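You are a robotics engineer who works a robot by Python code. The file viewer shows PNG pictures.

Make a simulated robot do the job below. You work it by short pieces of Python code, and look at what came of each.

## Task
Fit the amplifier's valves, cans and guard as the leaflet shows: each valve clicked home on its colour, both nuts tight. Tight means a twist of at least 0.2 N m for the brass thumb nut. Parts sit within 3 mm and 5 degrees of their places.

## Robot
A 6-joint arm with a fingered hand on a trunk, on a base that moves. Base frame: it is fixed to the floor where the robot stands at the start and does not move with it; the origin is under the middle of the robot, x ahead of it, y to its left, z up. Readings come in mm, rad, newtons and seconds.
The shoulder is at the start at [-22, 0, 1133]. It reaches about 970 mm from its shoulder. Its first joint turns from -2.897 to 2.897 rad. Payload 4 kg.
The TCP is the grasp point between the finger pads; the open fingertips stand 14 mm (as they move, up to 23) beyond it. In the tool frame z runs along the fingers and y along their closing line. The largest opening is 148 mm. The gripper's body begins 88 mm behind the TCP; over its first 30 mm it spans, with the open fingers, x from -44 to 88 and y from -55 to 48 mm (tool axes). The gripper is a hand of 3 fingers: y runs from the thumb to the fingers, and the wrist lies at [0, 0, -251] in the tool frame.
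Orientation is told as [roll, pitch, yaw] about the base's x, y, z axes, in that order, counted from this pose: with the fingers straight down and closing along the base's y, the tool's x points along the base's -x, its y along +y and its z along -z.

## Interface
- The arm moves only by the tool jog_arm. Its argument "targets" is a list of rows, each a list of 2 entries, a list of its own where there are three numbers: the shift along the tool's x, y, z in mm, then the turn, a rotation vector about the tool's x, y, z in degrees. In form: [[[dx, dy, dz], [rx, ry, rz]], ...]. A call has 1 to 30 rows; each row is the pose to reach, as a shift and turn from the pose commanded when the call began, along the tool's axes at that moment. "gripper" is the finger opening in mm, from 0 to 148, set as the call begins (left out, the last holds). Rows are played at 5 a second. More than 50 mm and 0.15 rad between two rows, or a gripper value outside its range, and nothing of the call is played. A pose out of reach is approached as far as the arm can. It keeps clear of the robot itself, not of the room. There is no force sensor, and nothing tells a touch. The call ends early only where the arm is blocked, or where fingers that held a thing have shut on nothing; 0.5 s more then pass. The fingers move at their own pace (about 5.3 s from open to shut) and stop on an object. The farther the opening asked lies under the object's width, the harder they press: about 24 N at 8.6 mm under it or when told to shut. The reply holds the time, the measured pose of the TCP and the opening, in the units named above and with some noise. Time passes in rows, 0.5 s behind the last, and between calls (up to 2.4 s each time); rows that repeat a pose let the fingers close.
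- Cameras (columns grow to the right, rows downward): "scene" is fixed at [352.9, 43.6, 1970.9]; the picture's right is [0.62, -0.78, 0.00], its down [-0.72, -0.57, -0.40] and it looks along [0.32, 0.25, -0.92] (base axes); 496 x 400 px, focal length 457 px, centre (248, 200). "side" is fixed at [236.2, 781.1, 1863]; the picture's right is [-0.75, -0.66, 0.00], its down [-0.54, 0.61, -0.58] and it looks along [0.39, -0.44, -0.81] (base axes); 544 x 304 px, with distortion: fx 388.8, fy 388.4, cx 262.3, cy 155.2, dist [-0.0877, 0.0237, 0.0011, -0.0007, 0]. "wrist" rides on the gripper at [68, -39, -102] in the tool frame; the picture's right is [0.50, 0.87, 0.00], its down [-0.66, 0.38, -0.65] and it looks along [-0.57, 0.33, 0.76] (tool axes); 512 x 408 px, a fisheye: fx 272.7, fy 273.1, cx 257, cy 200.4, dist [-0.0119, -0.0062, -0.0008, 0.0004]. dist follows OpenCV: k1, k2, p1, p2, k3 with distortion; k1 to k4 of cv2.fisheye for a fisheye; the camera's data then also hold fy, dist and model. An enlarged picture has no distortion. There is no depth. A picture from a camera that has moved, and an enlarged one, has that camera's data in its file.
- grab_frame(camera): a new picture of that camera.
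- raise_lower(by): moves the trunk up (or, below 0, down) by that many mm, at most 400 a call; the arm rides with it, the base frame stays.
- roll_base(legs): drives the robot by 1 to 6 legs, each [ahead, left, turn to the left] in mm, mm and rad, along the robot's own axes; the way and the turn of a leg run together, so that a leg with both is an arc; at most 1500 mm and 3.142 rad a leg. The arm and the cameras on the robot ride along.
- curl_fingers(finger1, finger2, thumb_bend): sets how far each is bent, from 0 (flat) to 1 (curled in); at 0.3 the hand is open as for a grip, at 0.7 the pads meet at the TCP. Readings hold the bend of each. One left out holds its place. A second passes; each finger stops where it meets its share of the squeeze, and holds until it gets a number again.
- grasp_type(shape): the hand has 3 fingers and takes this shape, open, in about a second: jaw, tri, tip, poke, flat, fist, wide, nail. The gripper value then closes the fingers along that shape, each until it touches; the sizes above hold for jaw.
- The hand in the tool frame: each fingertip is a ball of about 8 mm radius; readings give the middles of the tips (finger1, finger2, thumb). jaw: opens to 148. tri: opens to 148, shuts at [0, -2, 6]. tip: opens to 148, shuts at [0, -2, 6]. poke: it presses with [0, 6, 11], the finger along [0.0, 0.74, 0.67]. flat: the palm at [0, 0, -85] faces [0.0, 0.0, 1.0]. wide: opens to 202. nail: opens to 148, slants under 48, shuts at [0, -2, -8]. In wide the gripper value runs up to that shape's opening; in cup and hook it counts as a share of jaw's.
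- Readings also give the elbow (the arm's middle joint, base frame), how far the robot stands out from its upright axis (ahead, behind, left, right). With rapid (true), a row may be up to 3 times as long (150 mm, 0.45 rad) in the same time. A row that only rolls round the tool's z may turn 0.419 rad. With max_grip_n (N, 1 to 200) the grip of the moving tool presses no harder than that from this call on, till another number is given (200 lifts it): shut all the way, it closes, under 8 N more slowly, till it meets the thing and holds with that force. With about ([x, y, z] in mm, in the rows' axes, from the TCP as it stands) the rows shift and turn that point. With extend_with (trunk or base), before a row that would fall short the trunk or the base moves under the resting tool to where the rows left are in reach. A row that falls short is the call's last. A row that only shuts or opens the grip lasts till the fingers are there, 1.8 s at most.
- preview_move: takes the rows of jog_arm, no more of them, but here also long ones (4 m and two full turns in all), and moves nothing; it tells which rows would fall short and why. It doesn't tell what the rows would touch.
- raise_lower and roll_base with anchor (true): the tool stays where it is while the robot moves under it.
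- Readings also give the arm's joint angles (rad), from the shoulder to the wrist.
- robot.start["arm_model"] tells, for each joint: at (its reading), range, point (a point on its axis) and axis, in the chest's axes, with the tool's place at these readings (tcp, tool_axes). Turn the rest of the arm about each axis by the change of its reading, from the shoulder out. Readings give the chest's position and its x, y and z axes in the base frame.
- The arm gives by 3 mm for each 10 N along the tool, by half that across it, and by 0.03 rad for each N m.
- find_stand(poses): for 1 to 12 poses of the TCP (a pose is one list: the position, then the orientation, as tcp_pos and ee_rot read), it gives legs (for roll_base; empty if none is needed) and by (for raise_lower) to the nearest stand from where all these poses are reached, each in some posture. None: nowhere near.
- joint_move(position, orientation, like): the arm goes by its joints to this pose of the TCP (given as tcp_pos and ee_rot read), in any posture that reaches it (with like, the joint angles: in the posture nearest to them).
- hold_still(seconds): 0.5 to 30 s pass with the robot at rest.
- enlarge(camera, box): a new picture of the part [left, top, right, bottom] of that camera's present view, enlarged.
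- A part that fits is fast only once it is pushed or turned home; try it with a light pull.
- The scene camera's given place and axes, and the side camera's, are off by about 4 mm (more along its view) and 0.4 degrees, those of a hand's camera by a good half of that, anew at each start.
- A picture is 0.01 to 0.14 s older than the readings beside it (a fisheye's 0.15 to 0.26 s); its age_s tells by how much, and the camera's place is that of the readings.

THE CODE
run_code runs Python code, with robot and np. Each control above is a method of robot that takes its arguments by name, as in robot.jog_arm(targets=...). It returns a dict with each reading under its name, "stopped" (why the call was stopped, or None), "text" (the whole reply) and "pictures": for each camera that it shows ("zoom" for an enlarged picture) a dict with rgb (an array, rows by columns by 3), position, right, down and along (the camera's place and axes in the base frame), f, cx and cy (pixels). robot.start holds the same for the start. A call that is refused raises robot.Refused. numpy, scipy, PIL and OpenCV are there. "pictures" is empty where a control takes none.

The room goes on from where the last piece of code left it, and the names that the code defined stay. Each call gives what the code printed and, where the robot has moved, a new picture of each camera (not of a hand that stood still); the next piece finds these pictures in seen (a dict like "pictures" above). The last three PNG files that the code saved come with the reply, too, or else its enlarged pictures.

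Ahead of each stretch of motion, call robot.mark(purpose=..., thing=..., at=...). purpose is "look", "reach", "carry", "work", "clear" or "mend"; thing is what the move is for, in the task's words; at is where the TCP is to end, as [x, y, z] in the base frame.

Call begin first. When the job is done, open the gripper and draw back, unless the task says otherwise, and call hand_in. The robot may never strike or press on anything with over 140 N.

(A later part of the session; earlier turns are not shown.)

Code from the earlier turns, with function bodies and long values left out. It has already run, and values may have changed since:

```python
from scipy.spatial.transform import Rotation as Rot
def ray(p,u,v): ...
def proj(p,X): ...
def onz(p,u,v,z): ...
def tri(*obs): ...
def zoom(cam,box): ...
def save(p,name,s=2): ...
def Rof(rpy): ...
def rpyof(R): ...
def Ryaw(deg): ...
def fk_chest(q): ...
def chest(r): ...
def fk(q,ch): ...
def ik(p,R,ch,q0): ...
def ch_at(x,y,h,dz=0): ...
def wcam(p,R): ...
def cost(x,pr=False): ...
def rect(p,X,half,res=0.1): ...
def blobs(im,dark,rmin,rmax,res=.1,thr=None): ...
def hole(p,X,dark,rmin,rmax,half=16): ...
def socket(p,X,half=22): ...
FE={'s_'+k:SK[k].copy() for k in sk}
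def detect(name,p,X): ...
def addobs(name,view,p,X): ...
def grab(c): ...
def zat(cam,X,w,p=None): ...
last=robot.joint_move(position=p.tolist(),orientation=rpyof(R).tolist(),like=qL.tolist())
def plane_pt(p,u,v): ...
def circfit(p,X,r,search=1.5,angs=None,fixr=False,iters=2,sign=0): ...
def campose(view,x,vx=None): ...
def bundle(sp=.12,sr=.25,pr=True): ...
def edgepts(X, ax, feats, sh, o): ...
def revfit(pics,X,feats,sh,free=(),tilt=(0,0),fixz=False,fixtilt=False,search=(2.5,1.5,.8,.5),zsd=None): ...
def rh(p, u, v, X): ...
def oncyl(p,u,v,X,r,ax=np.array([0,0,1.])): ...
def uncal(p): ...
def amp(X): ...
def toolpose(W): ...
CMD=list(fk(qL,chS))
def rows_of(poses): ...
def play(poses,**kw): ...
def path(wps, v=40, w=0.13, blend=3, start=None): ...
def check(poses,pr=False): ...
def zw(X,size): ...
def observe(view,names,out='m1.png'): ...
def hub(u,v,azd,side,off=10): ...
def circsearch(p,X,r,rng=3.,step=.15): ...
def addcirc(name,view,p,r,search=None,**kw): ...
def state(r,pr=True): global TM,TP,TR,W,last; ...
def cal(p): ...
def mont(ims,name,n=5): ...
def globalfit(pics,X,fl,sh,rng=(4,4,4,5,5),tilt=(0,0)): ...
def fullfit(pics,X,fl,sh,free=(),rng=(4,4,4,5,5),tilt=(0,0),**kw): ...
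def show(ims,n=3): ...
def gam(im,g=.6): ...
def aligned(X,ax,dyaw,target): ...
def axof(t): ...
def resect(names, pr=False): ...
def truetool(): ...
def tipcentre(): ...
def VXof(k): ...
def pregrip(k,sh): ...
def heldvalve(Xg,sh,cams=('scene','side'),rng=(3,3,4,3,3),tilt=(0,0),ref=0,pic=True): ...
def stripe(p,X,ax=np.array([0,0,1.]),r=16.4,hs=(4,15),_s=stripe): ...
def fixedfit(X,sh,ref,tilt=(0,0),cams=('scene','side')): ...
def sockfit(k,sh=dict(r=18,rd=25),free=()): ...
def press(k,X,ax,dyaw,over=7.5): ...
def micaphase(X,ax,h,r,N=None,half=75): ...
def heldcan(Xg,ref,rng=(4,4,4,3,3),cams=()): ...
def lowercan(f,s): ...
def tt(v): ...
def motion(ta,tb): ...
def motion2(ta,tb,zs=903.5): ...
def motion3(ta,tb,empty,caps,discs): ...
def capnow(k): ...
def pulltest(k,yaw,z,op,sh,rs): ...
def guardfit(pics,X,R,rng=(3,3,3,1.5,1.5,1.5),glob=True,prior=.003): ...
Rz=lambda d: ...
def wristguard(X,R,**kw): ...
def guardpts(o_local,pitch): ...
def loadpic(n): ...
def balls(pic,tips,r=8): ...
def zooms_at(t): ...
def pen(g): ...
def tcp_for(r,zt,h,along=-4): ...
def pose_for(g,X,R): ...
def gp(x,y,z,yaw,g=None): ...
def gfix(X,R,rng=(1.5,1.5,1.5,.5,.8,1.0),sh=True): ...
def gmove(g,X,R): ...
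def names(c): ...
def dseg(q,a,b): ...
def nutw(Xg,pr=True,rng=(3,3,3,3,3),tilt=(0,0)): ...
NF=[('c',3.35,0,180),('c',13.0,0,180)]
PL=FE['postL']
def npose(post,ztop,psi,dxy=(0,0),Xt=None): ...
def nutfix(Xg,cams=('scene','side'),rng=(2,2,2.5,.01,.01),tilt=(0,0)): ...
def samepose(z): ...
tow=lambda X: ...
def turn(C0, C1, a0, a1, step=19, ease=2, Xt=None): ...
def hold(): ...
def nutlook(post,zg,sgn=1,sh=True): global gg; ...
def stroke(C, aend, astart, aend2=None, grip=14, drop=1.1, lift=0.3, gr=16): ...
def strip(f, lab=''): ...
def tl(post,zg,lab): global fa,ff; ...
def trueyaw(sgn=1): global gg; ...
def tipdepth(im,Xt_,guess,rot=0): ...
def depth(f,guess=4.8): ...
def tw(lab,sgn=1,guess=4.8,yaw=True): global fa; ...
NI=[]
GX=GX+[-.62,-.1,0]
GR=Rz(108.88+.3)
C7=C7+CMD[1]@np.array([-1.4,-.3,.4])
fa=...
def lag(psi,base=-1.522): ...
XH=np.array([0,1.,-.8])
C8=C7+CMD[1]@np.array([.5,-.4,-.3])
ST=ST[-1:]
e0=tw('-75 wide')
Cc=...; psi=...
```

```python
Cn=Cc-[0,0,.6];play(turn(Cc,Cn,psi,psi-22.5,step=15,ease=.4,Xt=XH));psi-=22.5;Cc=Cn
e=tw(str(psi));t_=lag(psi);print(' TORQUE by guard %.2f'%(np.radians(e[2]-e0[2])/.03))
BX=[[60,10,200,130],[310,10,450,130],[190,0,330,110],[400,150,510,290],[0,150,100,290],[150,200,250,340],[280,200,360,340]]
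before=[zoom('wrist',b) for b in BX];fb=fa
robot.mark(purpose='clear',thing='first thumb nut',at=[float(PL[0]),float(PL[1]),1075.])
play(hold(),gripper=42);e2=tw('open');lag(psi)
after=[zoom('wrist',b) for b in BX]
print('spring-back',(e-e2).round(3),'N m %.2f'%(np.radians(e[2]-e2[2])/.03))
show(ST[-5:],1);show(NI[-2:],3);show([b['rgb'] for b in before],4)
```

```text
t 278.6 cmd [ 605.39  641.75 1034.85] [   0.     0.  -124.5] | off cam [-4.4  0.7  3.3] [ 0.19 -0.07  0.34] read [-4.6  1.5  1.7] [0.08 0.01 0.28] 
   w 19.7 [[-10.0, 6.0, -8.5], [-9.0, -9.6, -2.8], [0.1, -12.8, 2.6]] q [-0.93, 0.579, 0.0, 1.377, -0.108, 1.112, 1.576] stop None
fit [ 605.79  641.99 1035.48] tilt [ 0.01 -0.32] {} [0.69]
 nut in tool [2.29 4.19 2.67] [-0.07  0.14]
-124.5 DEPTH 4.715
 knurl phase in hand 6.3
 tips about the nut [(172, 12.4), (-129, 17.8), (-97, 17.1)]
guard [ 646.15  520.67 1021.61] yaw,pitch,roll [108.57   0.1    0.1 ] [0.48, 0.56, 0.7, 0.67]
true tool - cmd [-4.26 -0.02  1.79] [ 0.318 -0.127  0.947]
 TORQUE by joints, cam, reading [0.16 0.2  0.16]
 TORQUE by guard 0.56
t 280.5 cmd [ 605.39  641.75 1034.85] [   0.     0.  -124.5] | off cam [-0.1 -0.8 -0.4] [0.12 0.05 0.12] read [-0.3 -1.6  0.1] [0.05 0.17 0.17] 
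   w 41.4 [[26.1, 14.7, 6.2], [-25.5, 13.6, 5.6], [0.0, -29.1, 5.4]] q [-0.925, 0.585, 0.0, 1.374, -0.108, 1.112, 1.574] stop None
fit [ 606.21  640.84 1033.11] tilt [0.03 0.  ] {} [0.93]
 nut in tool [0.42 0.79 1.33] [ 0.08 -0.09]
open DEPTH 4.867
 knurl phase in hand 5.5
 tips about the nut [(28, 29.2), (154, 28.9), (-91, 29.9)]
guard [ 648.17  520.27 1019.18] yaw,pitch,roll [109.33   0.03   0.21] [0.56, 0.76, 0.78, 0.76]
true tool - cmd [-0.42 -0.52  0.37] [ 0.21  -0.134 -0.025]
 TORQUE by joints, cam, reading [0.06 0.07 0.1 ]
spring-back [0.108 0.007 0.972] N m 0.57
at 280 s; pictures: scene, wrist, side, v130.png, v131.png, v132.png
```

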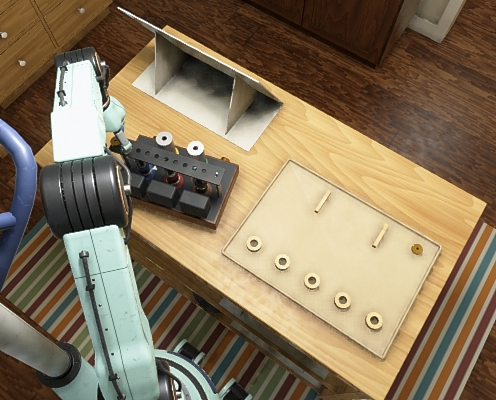

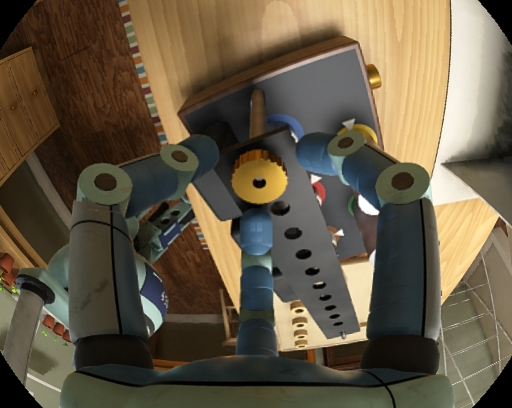

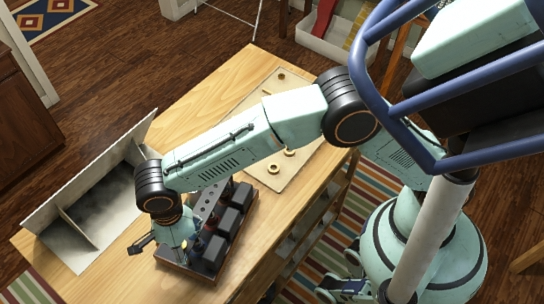

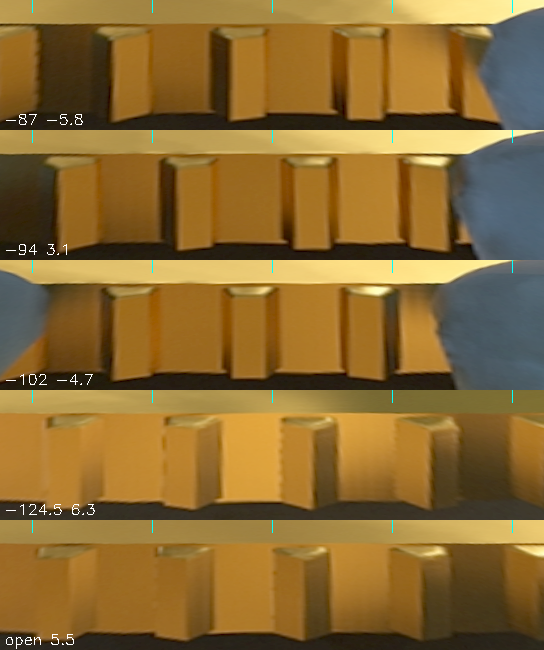

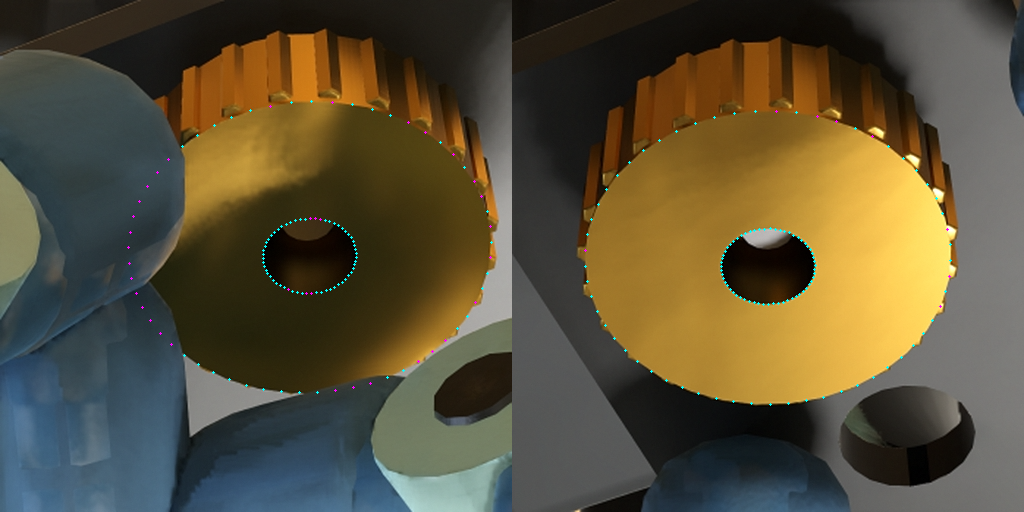

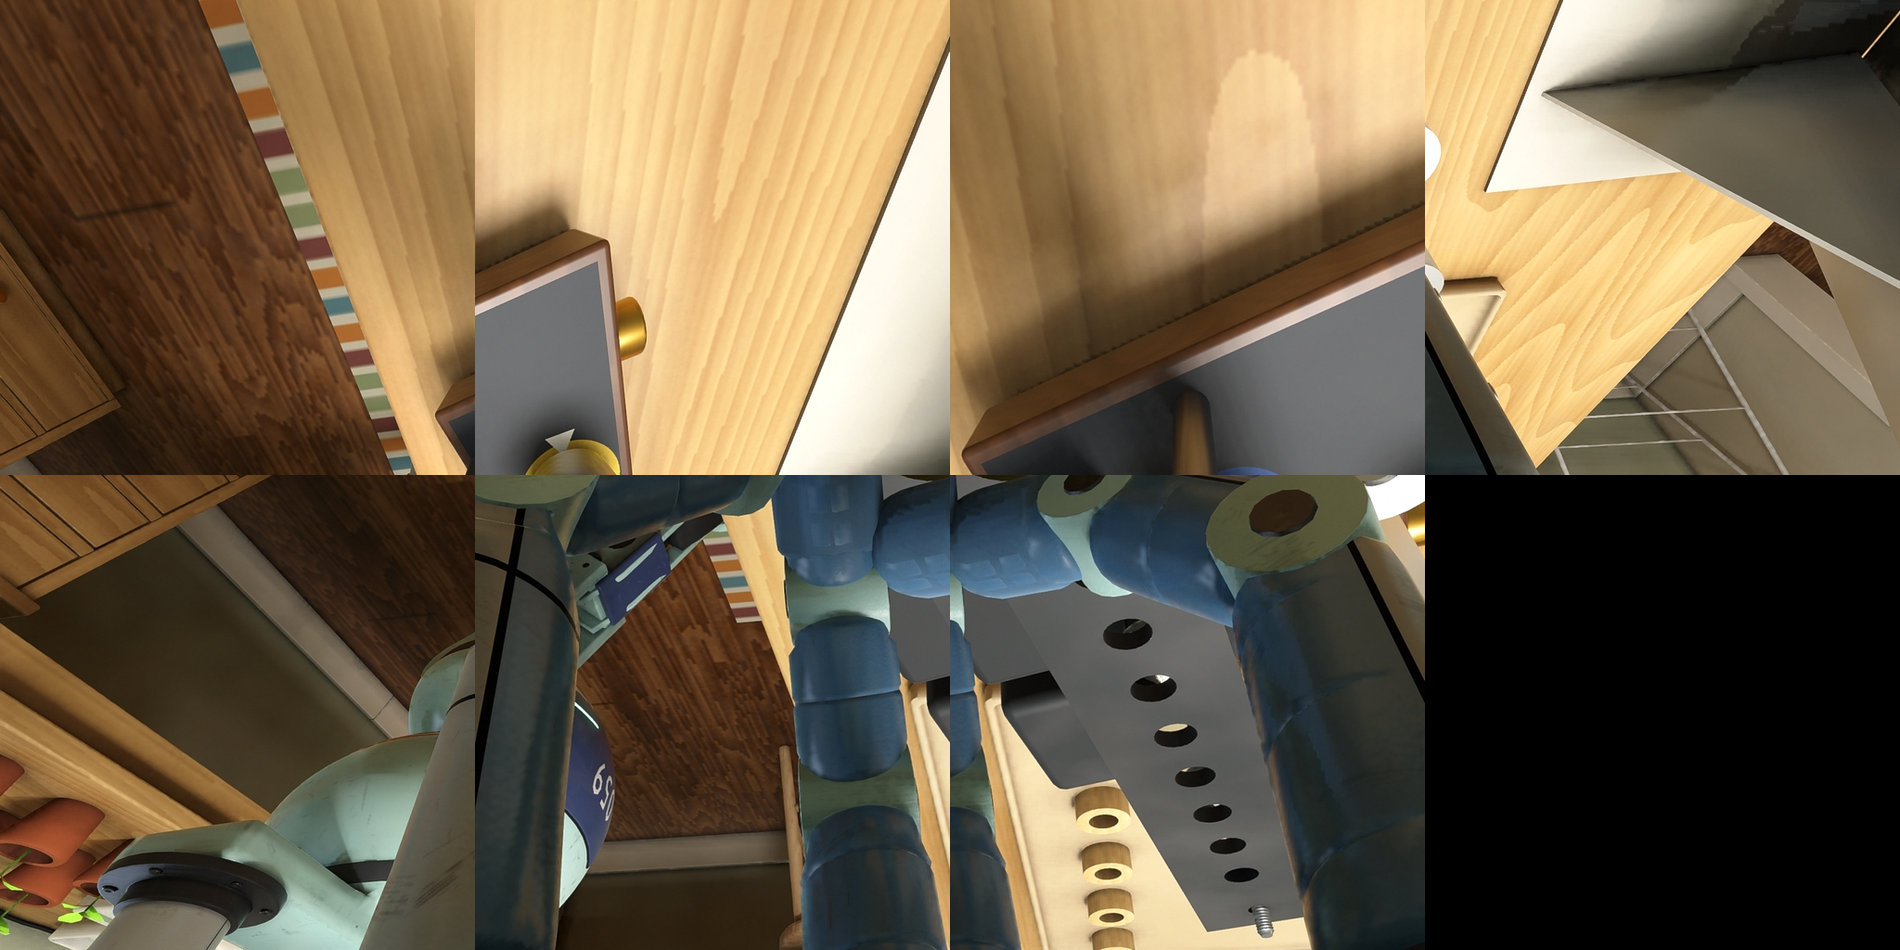

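```python
n2=np.array([897.72,-72.5,873.07])
pa=CMD[0].copy()
P=path([(pa+[0,0,30],None,12),(pa+[25,-35,58],Ryaw(-120),22),([765,260,1080],Ryaw(-90)),([n2[0]-4,n2[1]+9,940],Ryaw(-60)),([n2[0],n2[1],896],None,16)],v=42,blend=2.5)
check(P)
robot.mark(purpose='reach',thing='second thumb nut',at=[float(n2[0]),float(n2[1]),875.])
r=play(P,gripper=37)
f0=nutw(np.array([TP[0],TP[1],874.]),rng=(4,4,3,2,2));print('nut - tool',(f0['X']-truetool()[0]).round(2))
zs=[zat('side',PL+[0,0,4.8],22),zat('scene',PL+[0,0,4.8],22),zat('side',FE['postR'],22),zat('scene',FE['postR'],22)]
fR=fullfit(zs[2:],FE['postR'],[[('c',2.,0,180),('s',3.,-8,-3.5)]]*2,{},rng=(2,2,.5,.01,.01),fixtilt=True);print('postR shift',(fR['X']-FE['postR']).round(2))
fL=fullfit(zs[:2],PL+[-1,0,4.8],[NF]*2,{},rng=(2,2,.5,.01,.01),fixtilt=True);print('nut',(fL['X']-PL).round(2))
gf=guardfit([zat('side',GX+GR[:,0]*90,48),zat('side',GX-GR[:,0]*110,48),zat('scene',GX-GR[:,0]*100,48),zat('scene',GX+GR[:,0]*90,48)],GX,GR,rng=(1.5,1.5,1,.6,.3,.8))
show(f0['ims']+fL['ims']+fR['ims']+gf['ims'],3)
```

```text
28 rows; joint margins [1.93 0.95 0.65 2.75 0.75 1.42]
every row is in reach
fingertips at the last pose, as now bent (base frame): [[898.0, -42.0, 890.0], [923.0, -88.0, 890.0], [873.0, -87.0, 890.0]]
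t 286.4 cmd [897.72 -72.5  896.  ] [  0.   0. -60.] | off cam [-0.7 -1.6  0.3] [-0.11  0.03 -0.12] read [ 0.3 -2.4 -1.4] [-0.21  0.01  0.01] 
   w 35.3 [[22.9, 12.7, 6.0], [-23.5, 13.0, 5.8], [-0.6, -26.3, 6.4]] q [0.379, 1.11, 0.0, 0.681, 0.045, 1.236, -0.909] stop None
fit [897.77 -73.51 874.83] tilt [0.4  0.04] {} [0.88]
 nut in tool [ 0.23  0.96 21.51] [-0.25  0.28]
nut - tool [  0.71   0.63 -21.51]
fit [ 690.48  399.55 1029.09] tilt [-0.   -0.01] {} [0.94, 0.87]
postR shift [0.11 0.15 0.  ]
fit [ 605.67  641.28 1033.99] tilt [0.01 0.  ] {} [0.82, 0.85]
nut [-1.24 -0.32  4.9 ]
guard [ 647.49  520.54 1019.83] yaw,pitch,roll [109.26   0.01  -0.26] [0.78, 0.86, 0.89, 0.74]
at 286 s; pictures: scene, wrist, side, v133.png
```

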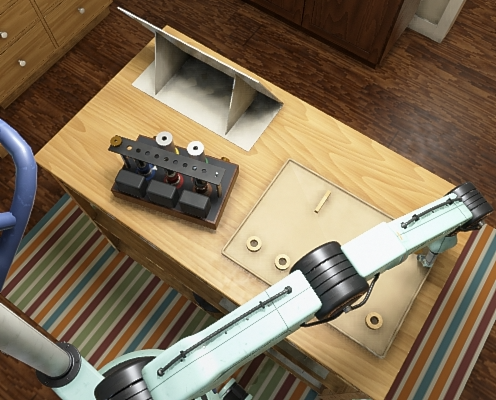

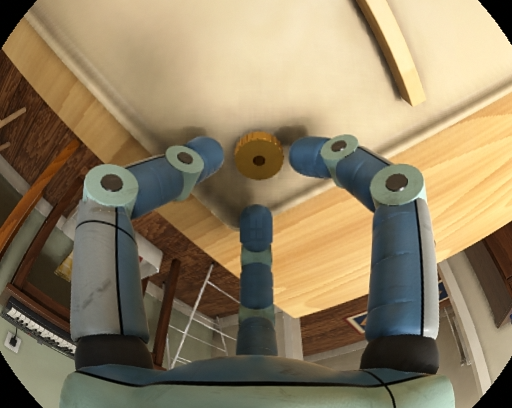

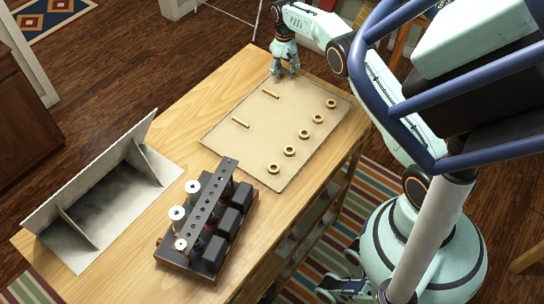

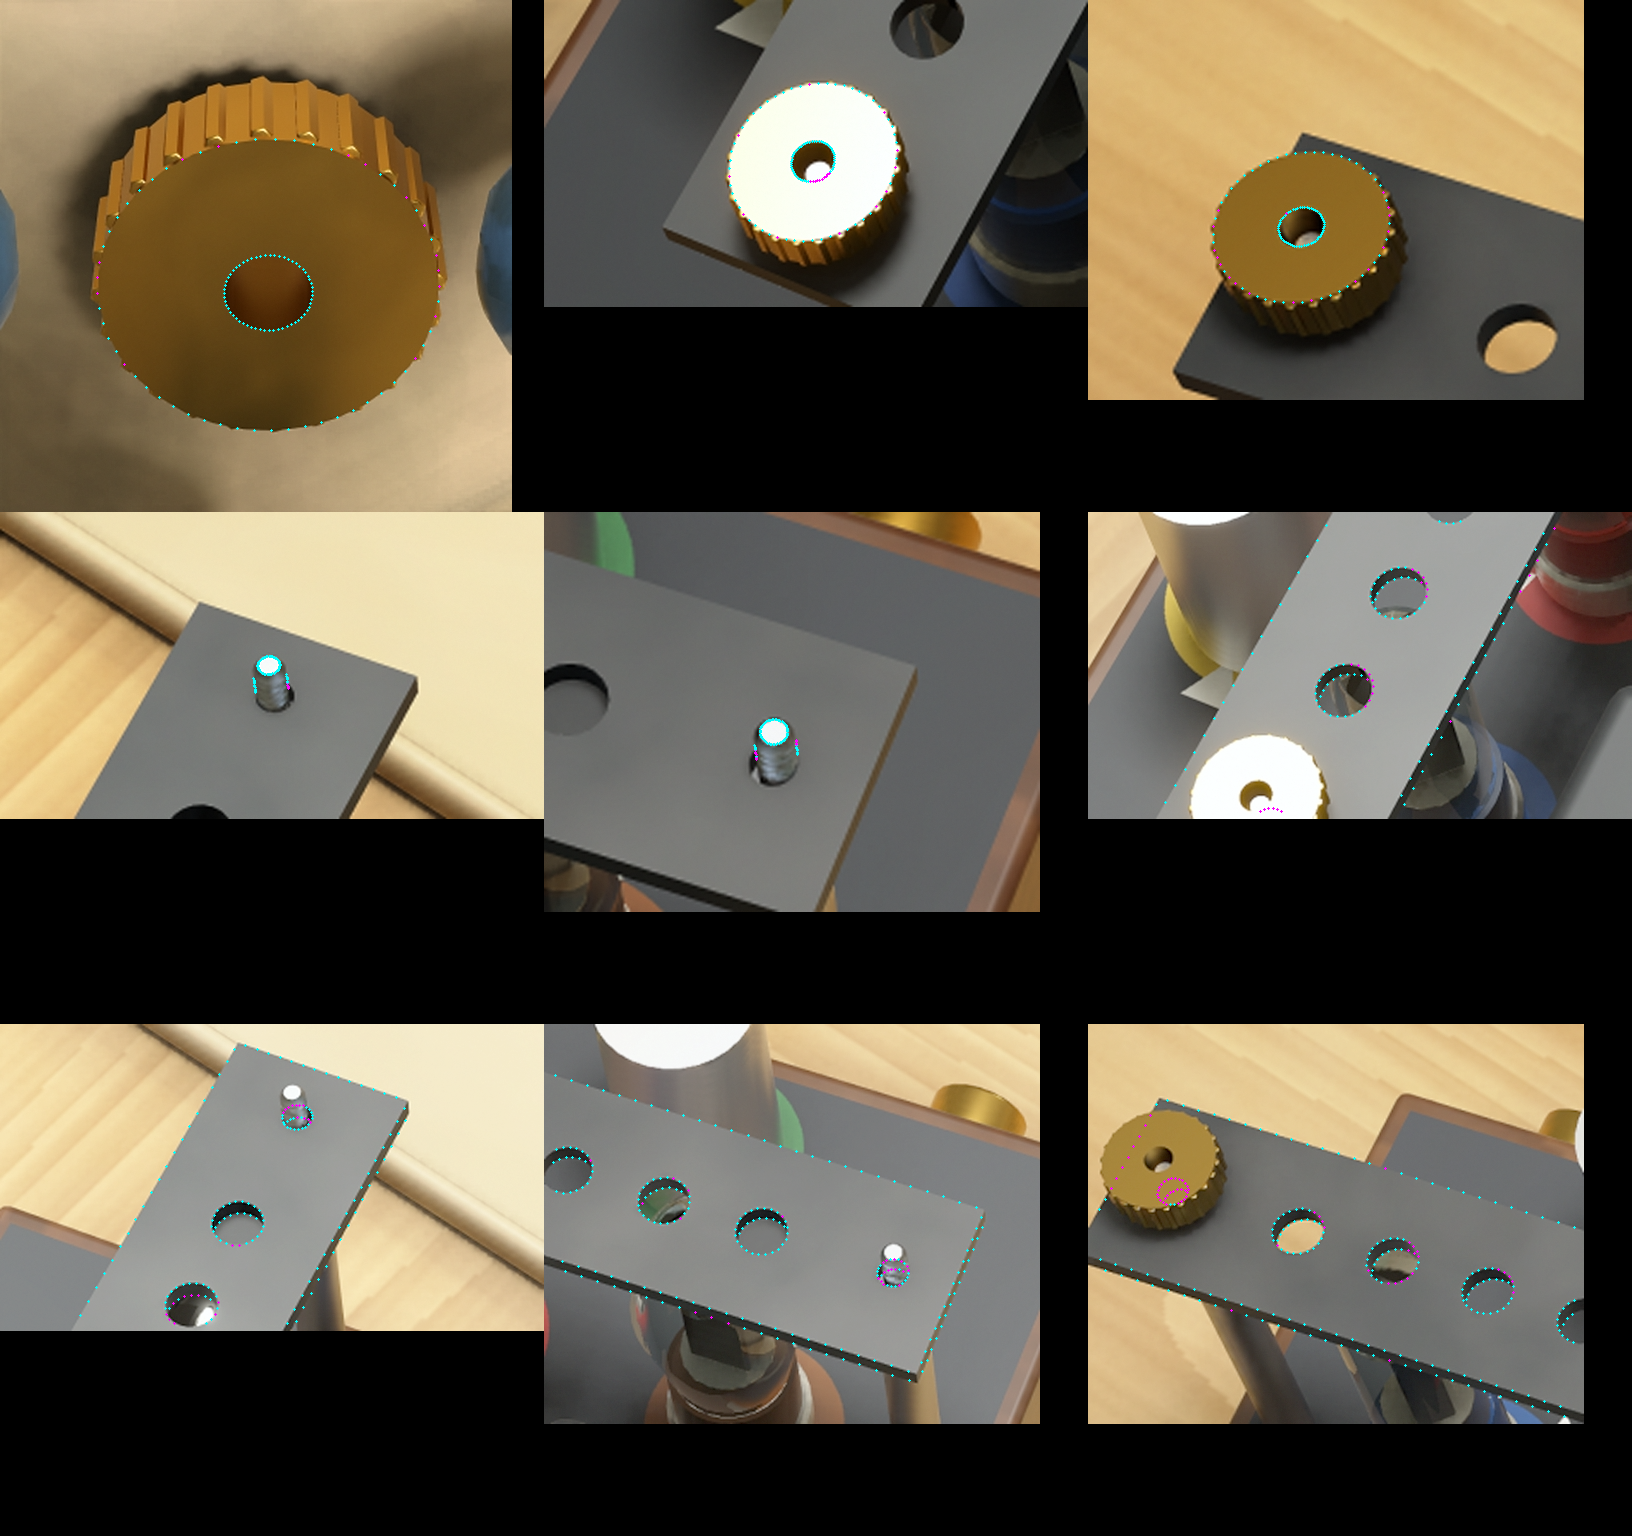

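```python
PR=fR['X'].copy();PL2=fL['X']-[0,0,4.9];GX,GR=gf['X'].copy(),gf['R'].copy()
r=play(path([(CMD[0]-[0,0,21.0],None)],v=8,blend=1.5))
f0=nutw(TP+TR@np.array([0,1,.5]));assert np.hypot(*f0['Xt'][:2])<3
r=play(hold(),gripper=16,max_grip_n=14)
f1=nutw(TP+TR@f0['Xt'])
ok=np.abs(np.degrees(f1['at'][:2])).max()<3 and last['width']>18 and -2.5<f1['Xt'][2]<1.8
ims=f1['ims']
if ok:
    XT=np.array([f1['Xt'][0],2.3,f1['Xt'][2]+.3]);pa=CMD[0].copy()
    P=path([(pa+[0,0,22],None,12),([865,-10,985],Ryaw(-32)),([790,160,1080],Ryaw(14)),([PR[0]+8,PR[1]-18,1083],Ryaw(96)),npose(PR,1061.5,100)+(14,)],v=38,w=.135,blend=3)
    check(P)
    robot.mark(purpose='carry',thing='second thumb nut',at=[float(PR[0]),float(PR[1]),1040.])
    r=play(P)
    f3=nutw(TP+TR@XT)
    ff=nutfix(PR+[0,0,31.5],rng=(2.5,2.5,2.5,.01,.01),tilt=f3['tilt']);print('fixed rel',(ff['X']-PR).round(2))
    gg=guardfit([zw(GX-GR[:,0]*t,70) for t in(120,70,20)],GX,GR,rng=(3,3,3,.7,.7,1))
    print('wrist rel via guard',(tow(f3['X'])-PR).round(2))
    Xs=gg['X']+gg['R']@(GR.T@(PR-GX));zt=zw(Xs,16);st=revfit([zt],Xs,[('c',2.,0,120),('s',3.,-8,-3.5)],{},fixz=True,fixtilt=True,search=(.8,.5,.4));print('stud',Xs.round(2),st['X'].round(2),st['q'],'rel',(f3['X']-st['X']).round(2))
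    ims=f3['ims']+ff['ims']+gg['ims'][:2]+st['ims']
show(ims,3)
```

```text
t 287.7 cmd [897.72 -72.5  875.  ] [  0.   0. -60.] | off cam [0.  0.2 0.4] [-0.13  0.05 -0.07] read [-0.6 -0.6 -0.6] [-0.21  0.01  0.01] 
   w 35.3 [[22.9, 12.7, 6.0], [-23.5, 13.0, 5.8], [-0.6, -26.3, 6.4]] q [0.375, 1.138, 0.0, 0.684, 0.045, 1.203, -0.908] stop None
fit [897.82 -72.6  874.17] tilt [ 0.33 -0.07] {} [0.9]
 nut in tool [-0.28 -0.09  1.26] [-0.31  0.13]
t 289.0 cmd [897.72 -72.5  875.  ] [  0.   0. -60.] | off cam [0.1 0.1 0.3] [-0.14  0.04 -0.07] read [-0.6 -0.6 -0.7] [-0.21  0.01  0.01] 
   w 21.5 [[13.9, 9.0, 4.8], [-15.7, 10.5, 5.7], [-0.5, -18.4, 6.5]] q [0.375, 1.138, 0.0, 0.686, 0.045, 1.203, -0.908] stop None
fit [898.22 -74.76 876.23] tilt [ 0.82 -1.48] {} [0.85]
 nut in tool [-2.24 -0.79 -0.88] [-1.79 -0.13]
27 rows; joint margins [2.4  0.92 0.65 2.8  0.79 0.19]
every row is in reach
fingertips at the last pose, as now bent (base frame): [[687.0, 382.0, 1056.0], [680.0, 412.0, 1055.0], [711.0, 401.0, 1055.0]]
t 294.8 cmd [ 693.14  397.74 1060.92] [  0.   0. 100.] | off cam [-0.6 -1.7  0.5] [-0.1   0.03 -0.36] read [ 0.3 -0.6  0.1] [ 0.06  0.01 -0.25] 
   w 21.6 [[14.0, 7.8, 6.8], [-16.1, 9.6, 4.6], [-0.5, -18.4, 6.5]] q [-0.464, 0.302, 0.0, 1.709, -0.066, 1.019, -2.81] stop None
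fit [ 693.12  397.94 1062.21] tilt [ 0.39 -0.08] {} [0.82]
 nut in tool [-1.82 -0.9  -0.8 ] [ 0.24 -0.33]
fit [ 692.12  398.22 1060.93] tilt [ 0.38 -0.09] {} [0.69, 0.24]
fixed rel [ 1.64 -1.33 31.84]
guard [ 648.59  520.81 1020.26] yaw,pitch,roll [109.24   0.07   0.9 ] [0.4, 0.6, 0.86]
wrist rel via guard [ 0.79 -2.18 32.57]
stud [ 691.71  399.87 1029.65] [ 691.37  399.9  1029.65] [0.61] rel [ 1.75 -1.96 32.56]
at 295 s; pictures: scene, wrist, side, v134.png
```

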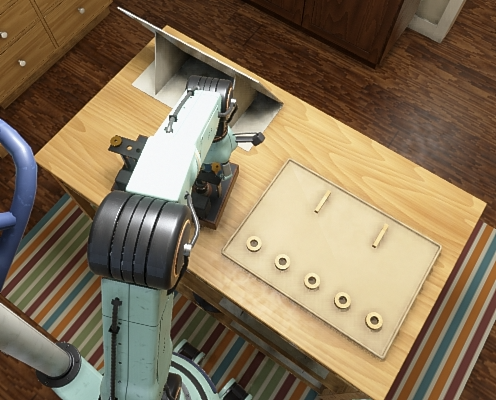

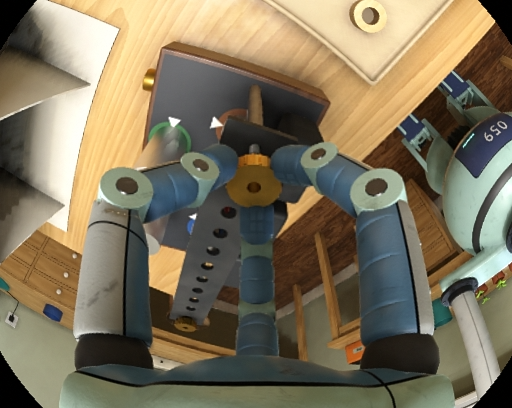

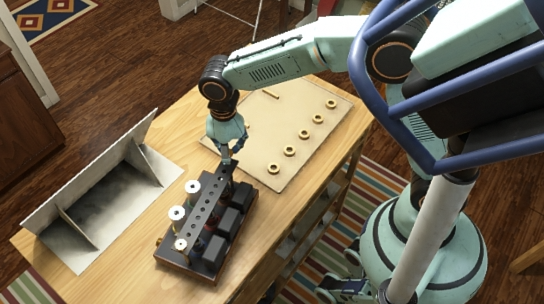

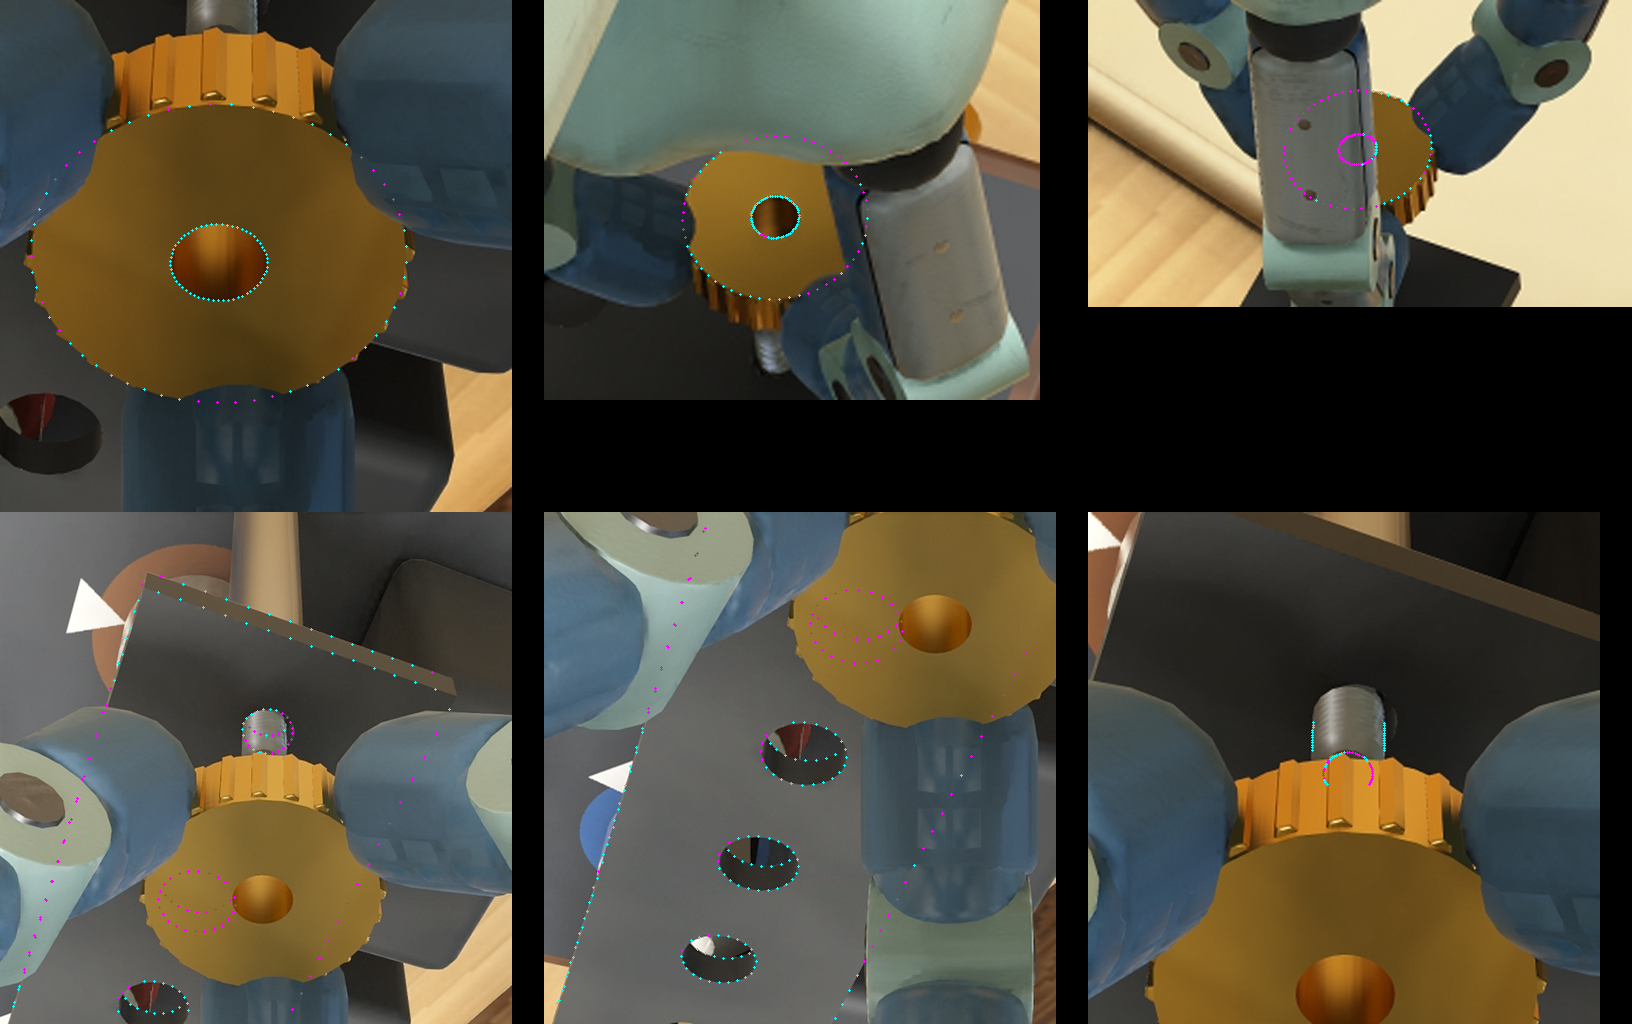

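```python
XT=f3['Xt'].copy()
pa=CMD[0]+[-1.55,1.45,0]
P=path([(pa-[0,0,8],None,7),(pa-[0,0,14.8],None,7),(pa-[0,0,21.2],None,2)],blend=1.2)
r=play(P)
f4=nutw(TP+TR@f3['Xt'])
ff=nutfix(PR+[0,0,10.8],rng=(2,2,3,.01,.01));print('fixed rel',(ff['X']-PR).round(2))
gg=guardfit([zw(GX-GR[:,0]*t,s) for t,s in((130,60),(60,80),(-20,90),(-100,90))],GX,GR,rng=(3,3,3,.7,.7,1))
print('wrist rel via guard',(tow(f4['X'])-PR).round(2))
show(f4['ims']+ff['ims']+gg['ims'][:3],3)
```

```text
t 296.4 cmd [ 691.59  399.19 1039.72] [  0.   0. 100.] | off cam [-0.3 -1.5  1.3] [-0.11 -0.06  0.05] read [-0.6 -0.3  0.4] [ 0.01 -0.06  0.04] 
   w 21.6 [[14.0, 7.8, 6.8], [-16.1, 9.6, 4.6], [-0.5, -18.4, 6.5]] q [-0.466, 0.328, 0.0, 1.737, -0.068, 0.967, -2.81] stop None
fit [ 691.77  399.78 1041.71] tilt [0.55 0.25] {} [0.81]
 nut in tool [-1.93 -0.86 -0.68] [-0.03 -0.63]
fit [ 690.78  399.83 1039.76] tilt [ 0.   -0.01] {} [0.7, 0.22]
fixed rel [ 0.3   0.28 10.67]
guard [ 647.97  520.04 1021.03] yaw,pitch,roll [109.37   0.13   1.09] [0.37, 0.73, 0.74, 0.76]
wrist rel via guard [ 0.15  0.45 11.18]
at 296 s; pictures: scene, wrist, side, v135.png
```

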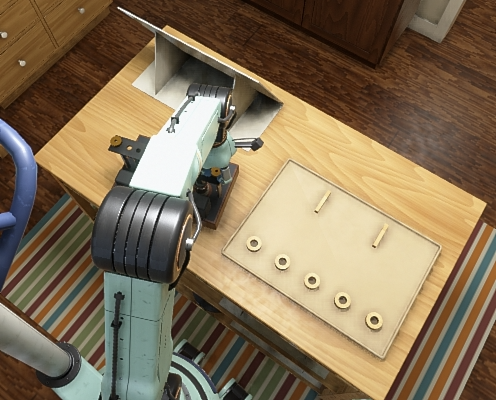

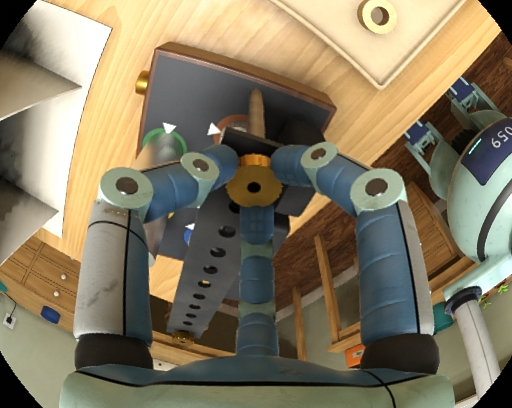

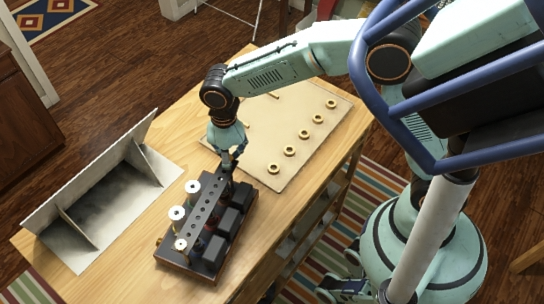

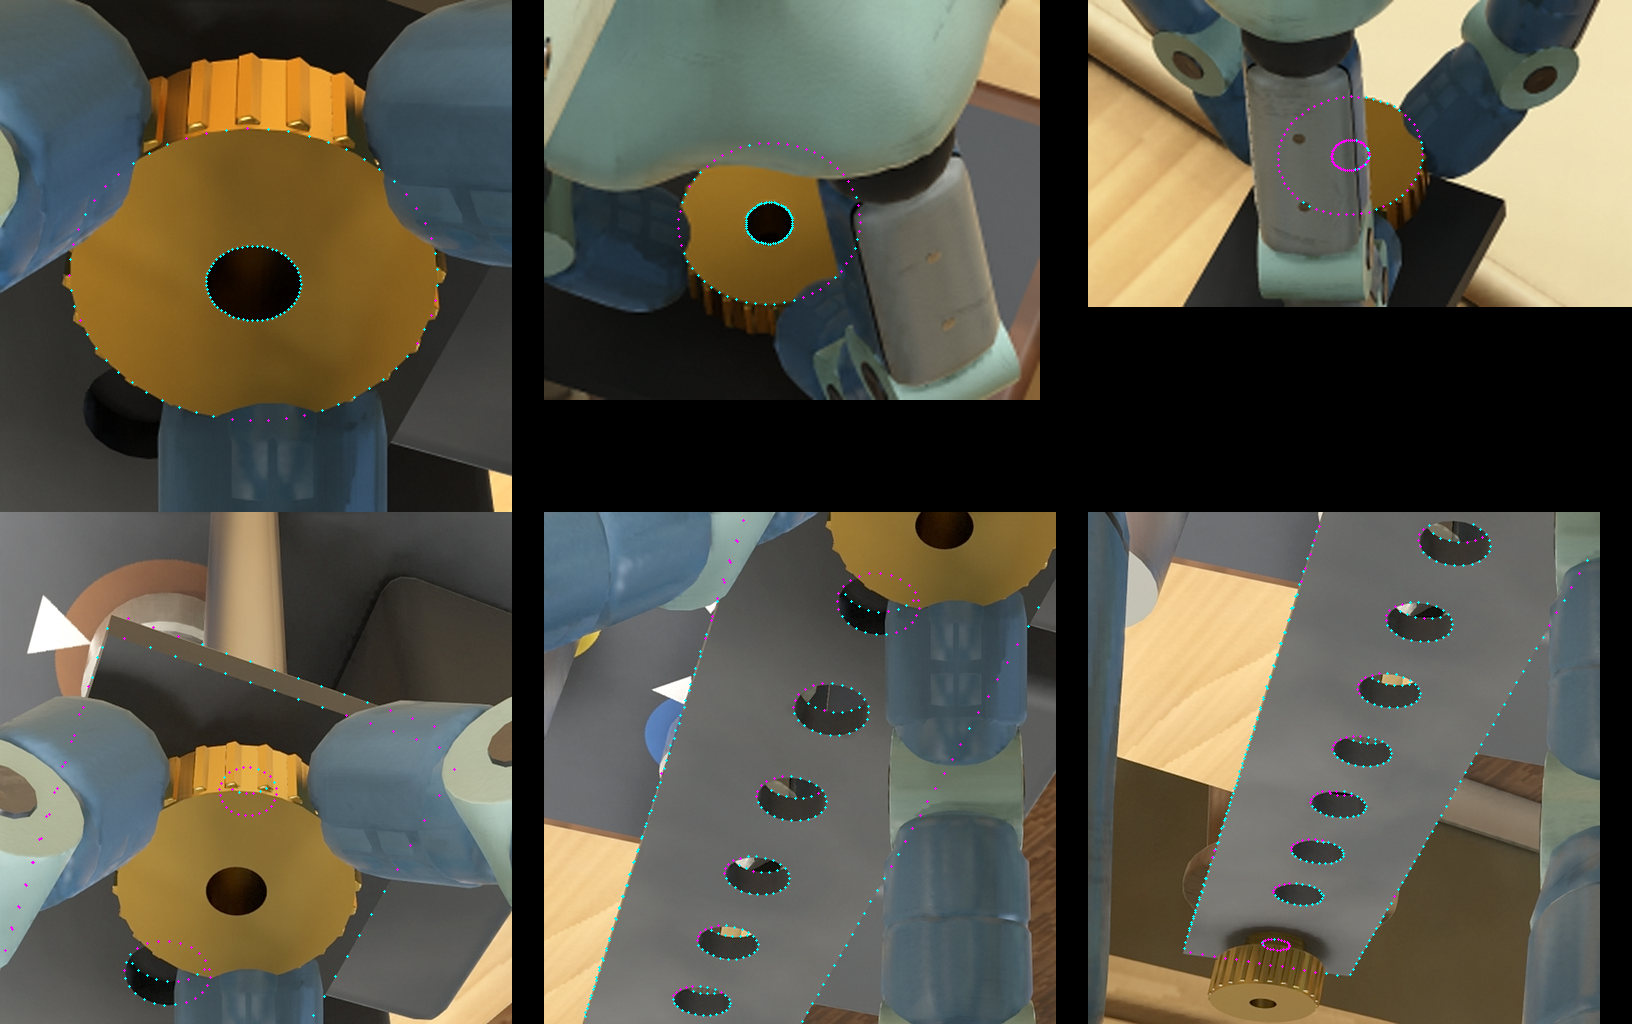

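```python
XT=np.array([-1.8,-.9,-.8])
CC=CMD[0]+CMD[1]@XT+[-.2,-.25,0]
C1=CC-[0,0,2.1]
P=[(CC-[0,0,.9]-CMD[1]@XT,CMD[1].copy())]+turn(CC-[0,0,.9],C1,100,-224,step=16,ease=3)
robot.mark(purpose='work',thing='second thumb nut',at=[float(PR[0]),float(PR[1]),1035.])
r=play(P)
f5=nutw(TP+TR@f4['Xt'])
ff=nutfix(PR+[0,0,8.3],rng=(1,1,2,.01,.01));rel=ff['X']-PR;print('fixed rel',rel.round(2));ims=f5['ims']+ff['ims']
if 7.3<rel[2]<8.8 and np.hypot(*rel[:2])<.5:
    XT=np.array([0,.3,-.8]);C2=C1+[0,0,1.8]
    P=hold()+[(C2-CMD[1]@XT,CMD[1].copy())]+turn(C2,C2,-224,100,step=22,ease=2)
    r=play(P,gripper=36)
    f6=nutw(TP+TR@np.array([0,.3,.8]));ff=nutfix(PR+[0,0,8.1],rng=(.3,.3,1.5,.01,.01));print('fixed rel',(ff['X']-PR).round(2));ims+=f6['ims']+ff['ims']
show(ims,3)
```

```text
t 301.7 cmd [ 692.63  398.97 1037.62] [  0.   0. 136.] | off cam [-0.1 -0.3  0.6] [-0.04  0.21 -0.04] read [ 0.1 -0.3 -1.7] [-0.04  0.2  -0.04] 
   w 20.6 [[14.0, 7.8, 6.8], [-16.1, 9.6, 4.6], [-0.1, -16.9, 6.1]] q [-0.464, 0.335, 0.0, 1.73, -0.066, 0.969, 2.843] stop None
fit [ 690.92  400.12 1038.85] tilt [-0.02 -0.01] {} [0.82]
 nut in tool [-2.2   0.09 -0.58] [-0.13  0.2 ]
fit [ 690.51  399.56 1037.18] tilt [-0. -0.] {} [0.7, 0.81]
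fixed rel [0.03 0.01 8.09]
t 306.5 cmd [ 692.25  400.92 1039.42] [  0.   0. 100.] | off cam [-0.5  0.2  0.4] [-0.05  0.09  0.06] read [ 0.3  0.8 -0.8] [0.   0.   0.15] 
   w 36.2 [[22.5, 12.3, 5.2], [-23.0, 13.1, 5.5], [-0.8, -25.9, 5.8]] q [-0.469, 0.335, 0.0, 1.73, -0.068, 0.969, -2.808] stop None
fit [ 690.89  399.58 1039.77] tilt [-0.27  0.35] {} [0.88]
 nut in tool [1.37 1.15 0.06] [-0.36  0.3 ]
fit [ 690.43  399.51 1037.24] tilt [ 0.01 -0.  ] {} [0.78, 0.57]
fixed rel [-0.05 -0.04  8.15]
at 307 s; pictures: scene, wrist, side, v136.png
```

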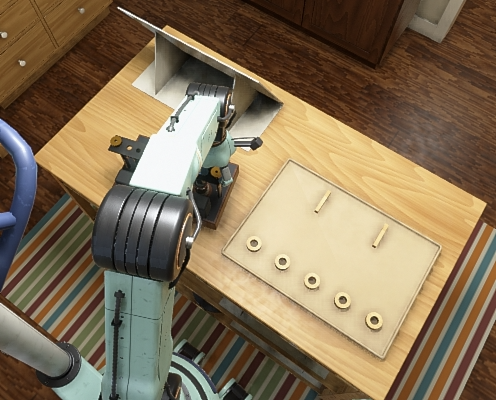

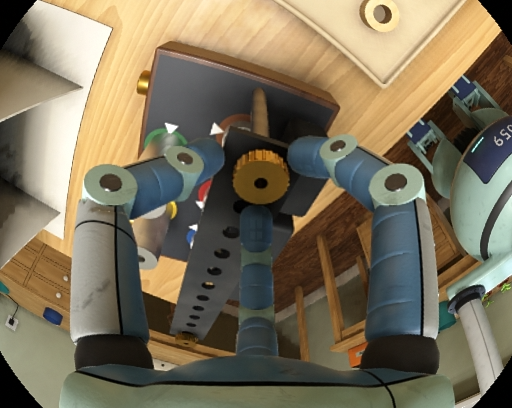

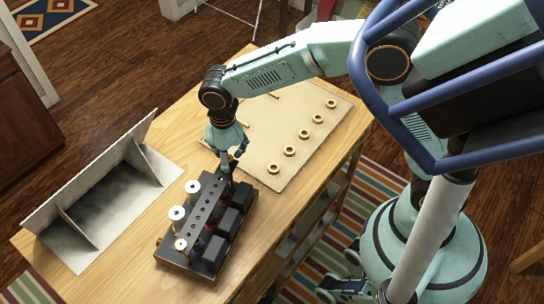

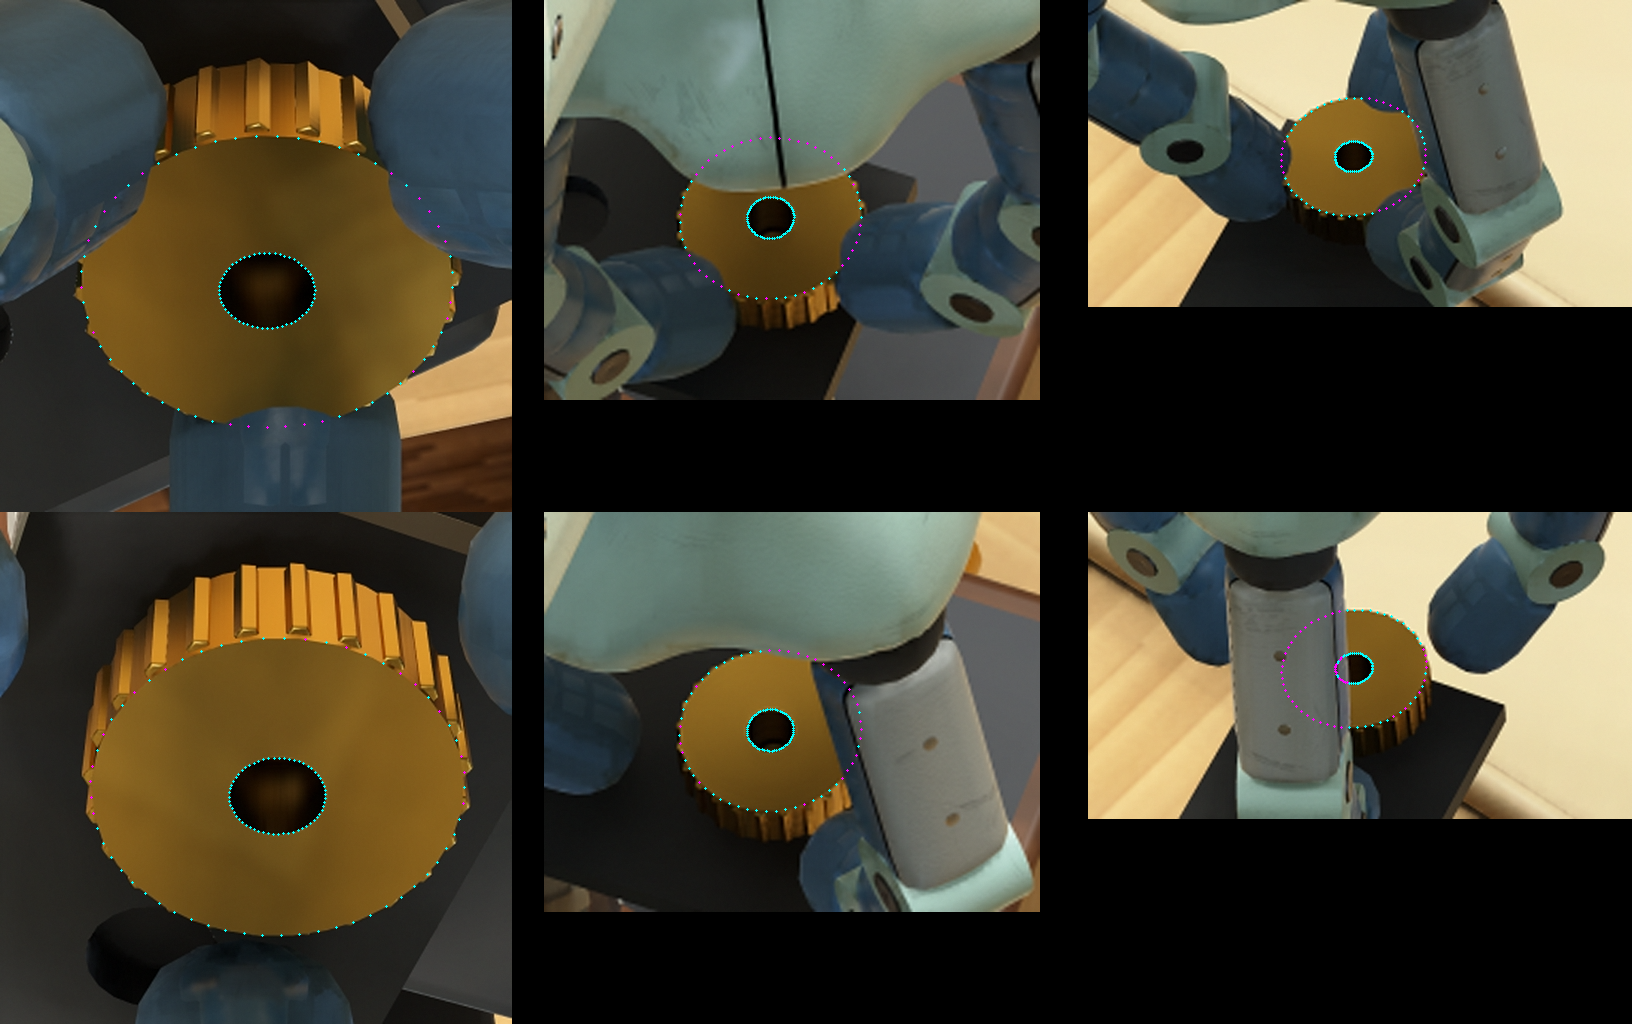

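```python
C2=C2+CMD[1]@np.array([1.,.7,-.2]);C3=C2-[0,0,1.1]
r=play(hold()+turn(C2,C3,100,-224,step=20,ease=2),gripper=16,max_grip_n=14)
ims=[]
for k,zg in enumerate((7.2,6.3,5.42)):
    if k: C3=stroke(C3,-224,100,lift=.3)
    ff=nutfix(PR+[0,0,zg],rng=(.5,.5,1.2,.01,.01));rel=ff['X']-PR;print('fixed rel',rel.round(2));fa=nutw(TP+TR@np.array([0,.3,0]));ims+=fa['ims']+ff['ims']
    if abs(rel[2]-zg)>.25 or np.hypot(*fa['Xt'][:2])>2.8: break
print('depth',depth(fa,5.4));show(ims,3)
```

```text
t 311.5 cmd [ 691.65  399.98 1038.52] [  0.   0. 136.] | off cam [-0.3  0.7 -0.4] [ 0.07 -0.16  0.03] read [-1.6  2.6 -0.6] [ 0.12 -0.2  -0.04] 
   w 21.0 [[16.7, 8.7, 5.7], [-16.0, 9.4, 6.1], [-0.3, -16.5, 5.3]] q [-0.469, 0.33, 0.0, 1.74, -0.068, 0.958, 2.848] stop None
fit [ 690.51  399.53 1036.25] tilt [-0.    0.01] {} [0.69, 0.72]
fixed rel [ 0.03 -0.02  7.16]
fit [ 691.61  399.21 1038.2 ] tilt [-0.64  0.36] {} [0.78]
 nut in tool [ 1.22  0.82 -0.09] [-0.64  0.03]
t 316.1 cmd [ 691.74  399.82 1038.82] [  0.   0. 100.] | off cam [-0.2 -0.1  0.2] [-0.19 -0.11  0.27] read [0.4 0.3 0.5] [-0.11 -0.02  0.32] 
   w 34.9 [[21.7, 13.1, 6.3], [-22.2, 13.4, 5.7], [-0.3, -26.8, 5.8]] q [-0.468, 0.332, 0.0, 1.735, -0.07, 0.965, -2.812] stop None
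rows 18 took 4.6
t 321.2 cmd [ 691.65  399.98 1037.72] [  0.   0. 136.] | off cam [-0.2  0.7 -0.1] [ 0.1  -0.16 -0.14] read [ 0.1 -0.4 -0.4] [ 0.12 -0.12 -0.09] 
   w 22.3 [[14.6, 8.9, 5.1], [-17.1, 8.2, 4.9], [-0.7, -17.4, 4.7]] q [-0.466, 0.332, 0.0, 1.74, -0.068, 0.955, 2.848] stop None
fit [ 690.52  399.55 1035.35] tilt [0. 0.] {} [0.66, 0.74]
fixed rel [ 0.04 -0.    6.26]
fit [ 690.1   401.15 1036.9 ] tilt [0.06 0.06] {} [0.72]
 nut in tool [-1.32  0.58  0.72] [ 0.04 -0.27]
t 325.9 cmd [ 691.74  399.82 1038.02] [  0.   0. 100.] | off cam [-0.6 -1.7  1.1] [0.14 0.   0.32] read [-0.2 -0.8  0.3] [ 0.26 -0.13  0.21] 
   w 36.8 [[21.6, 12.4, 6.3], [-22.6, 12.8, 6.2], [0.6, -26.5, 4.8]] q [-0.464, 0.33, 0.0, 1.74, -0.065, 0.96, -2.819] stop None
rows 18 took 4.7
t 331.0 cmd [ 691.65  399.98 1036.92] [  0.   0. 136.] | off cam [ 1.  -2.3  0.3] [ 0.25 -0.05 -0.06] read [-0.1  0.2 -0.8] [0.2  0.13 0.02] 
   w 21.3 [[14.8, 9.6, 6.1], [-16.2, 9.8, 5.1], [0.4, -16.4, 5.3]] q [-0.466, 0.333, 0.0, 1.738, -0.063, 0.958, 2.843] stop None
fit [ 690.52  399.54 1034.46] tilt [ 0.01 -0.01] {} [0.66, 0.72]
fixed rel [ 0.04 -0.01  5.37]
fit [ 691.69  397.74 1036.1 ] tilt [-0.22  0.  ] {} [0.77]
 nut in tool [-0.71  0.63  1.12] [-0.3  -0.06]
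depth 5.371
at 331 s; pictures: scene, wrist, side, v137.png
```

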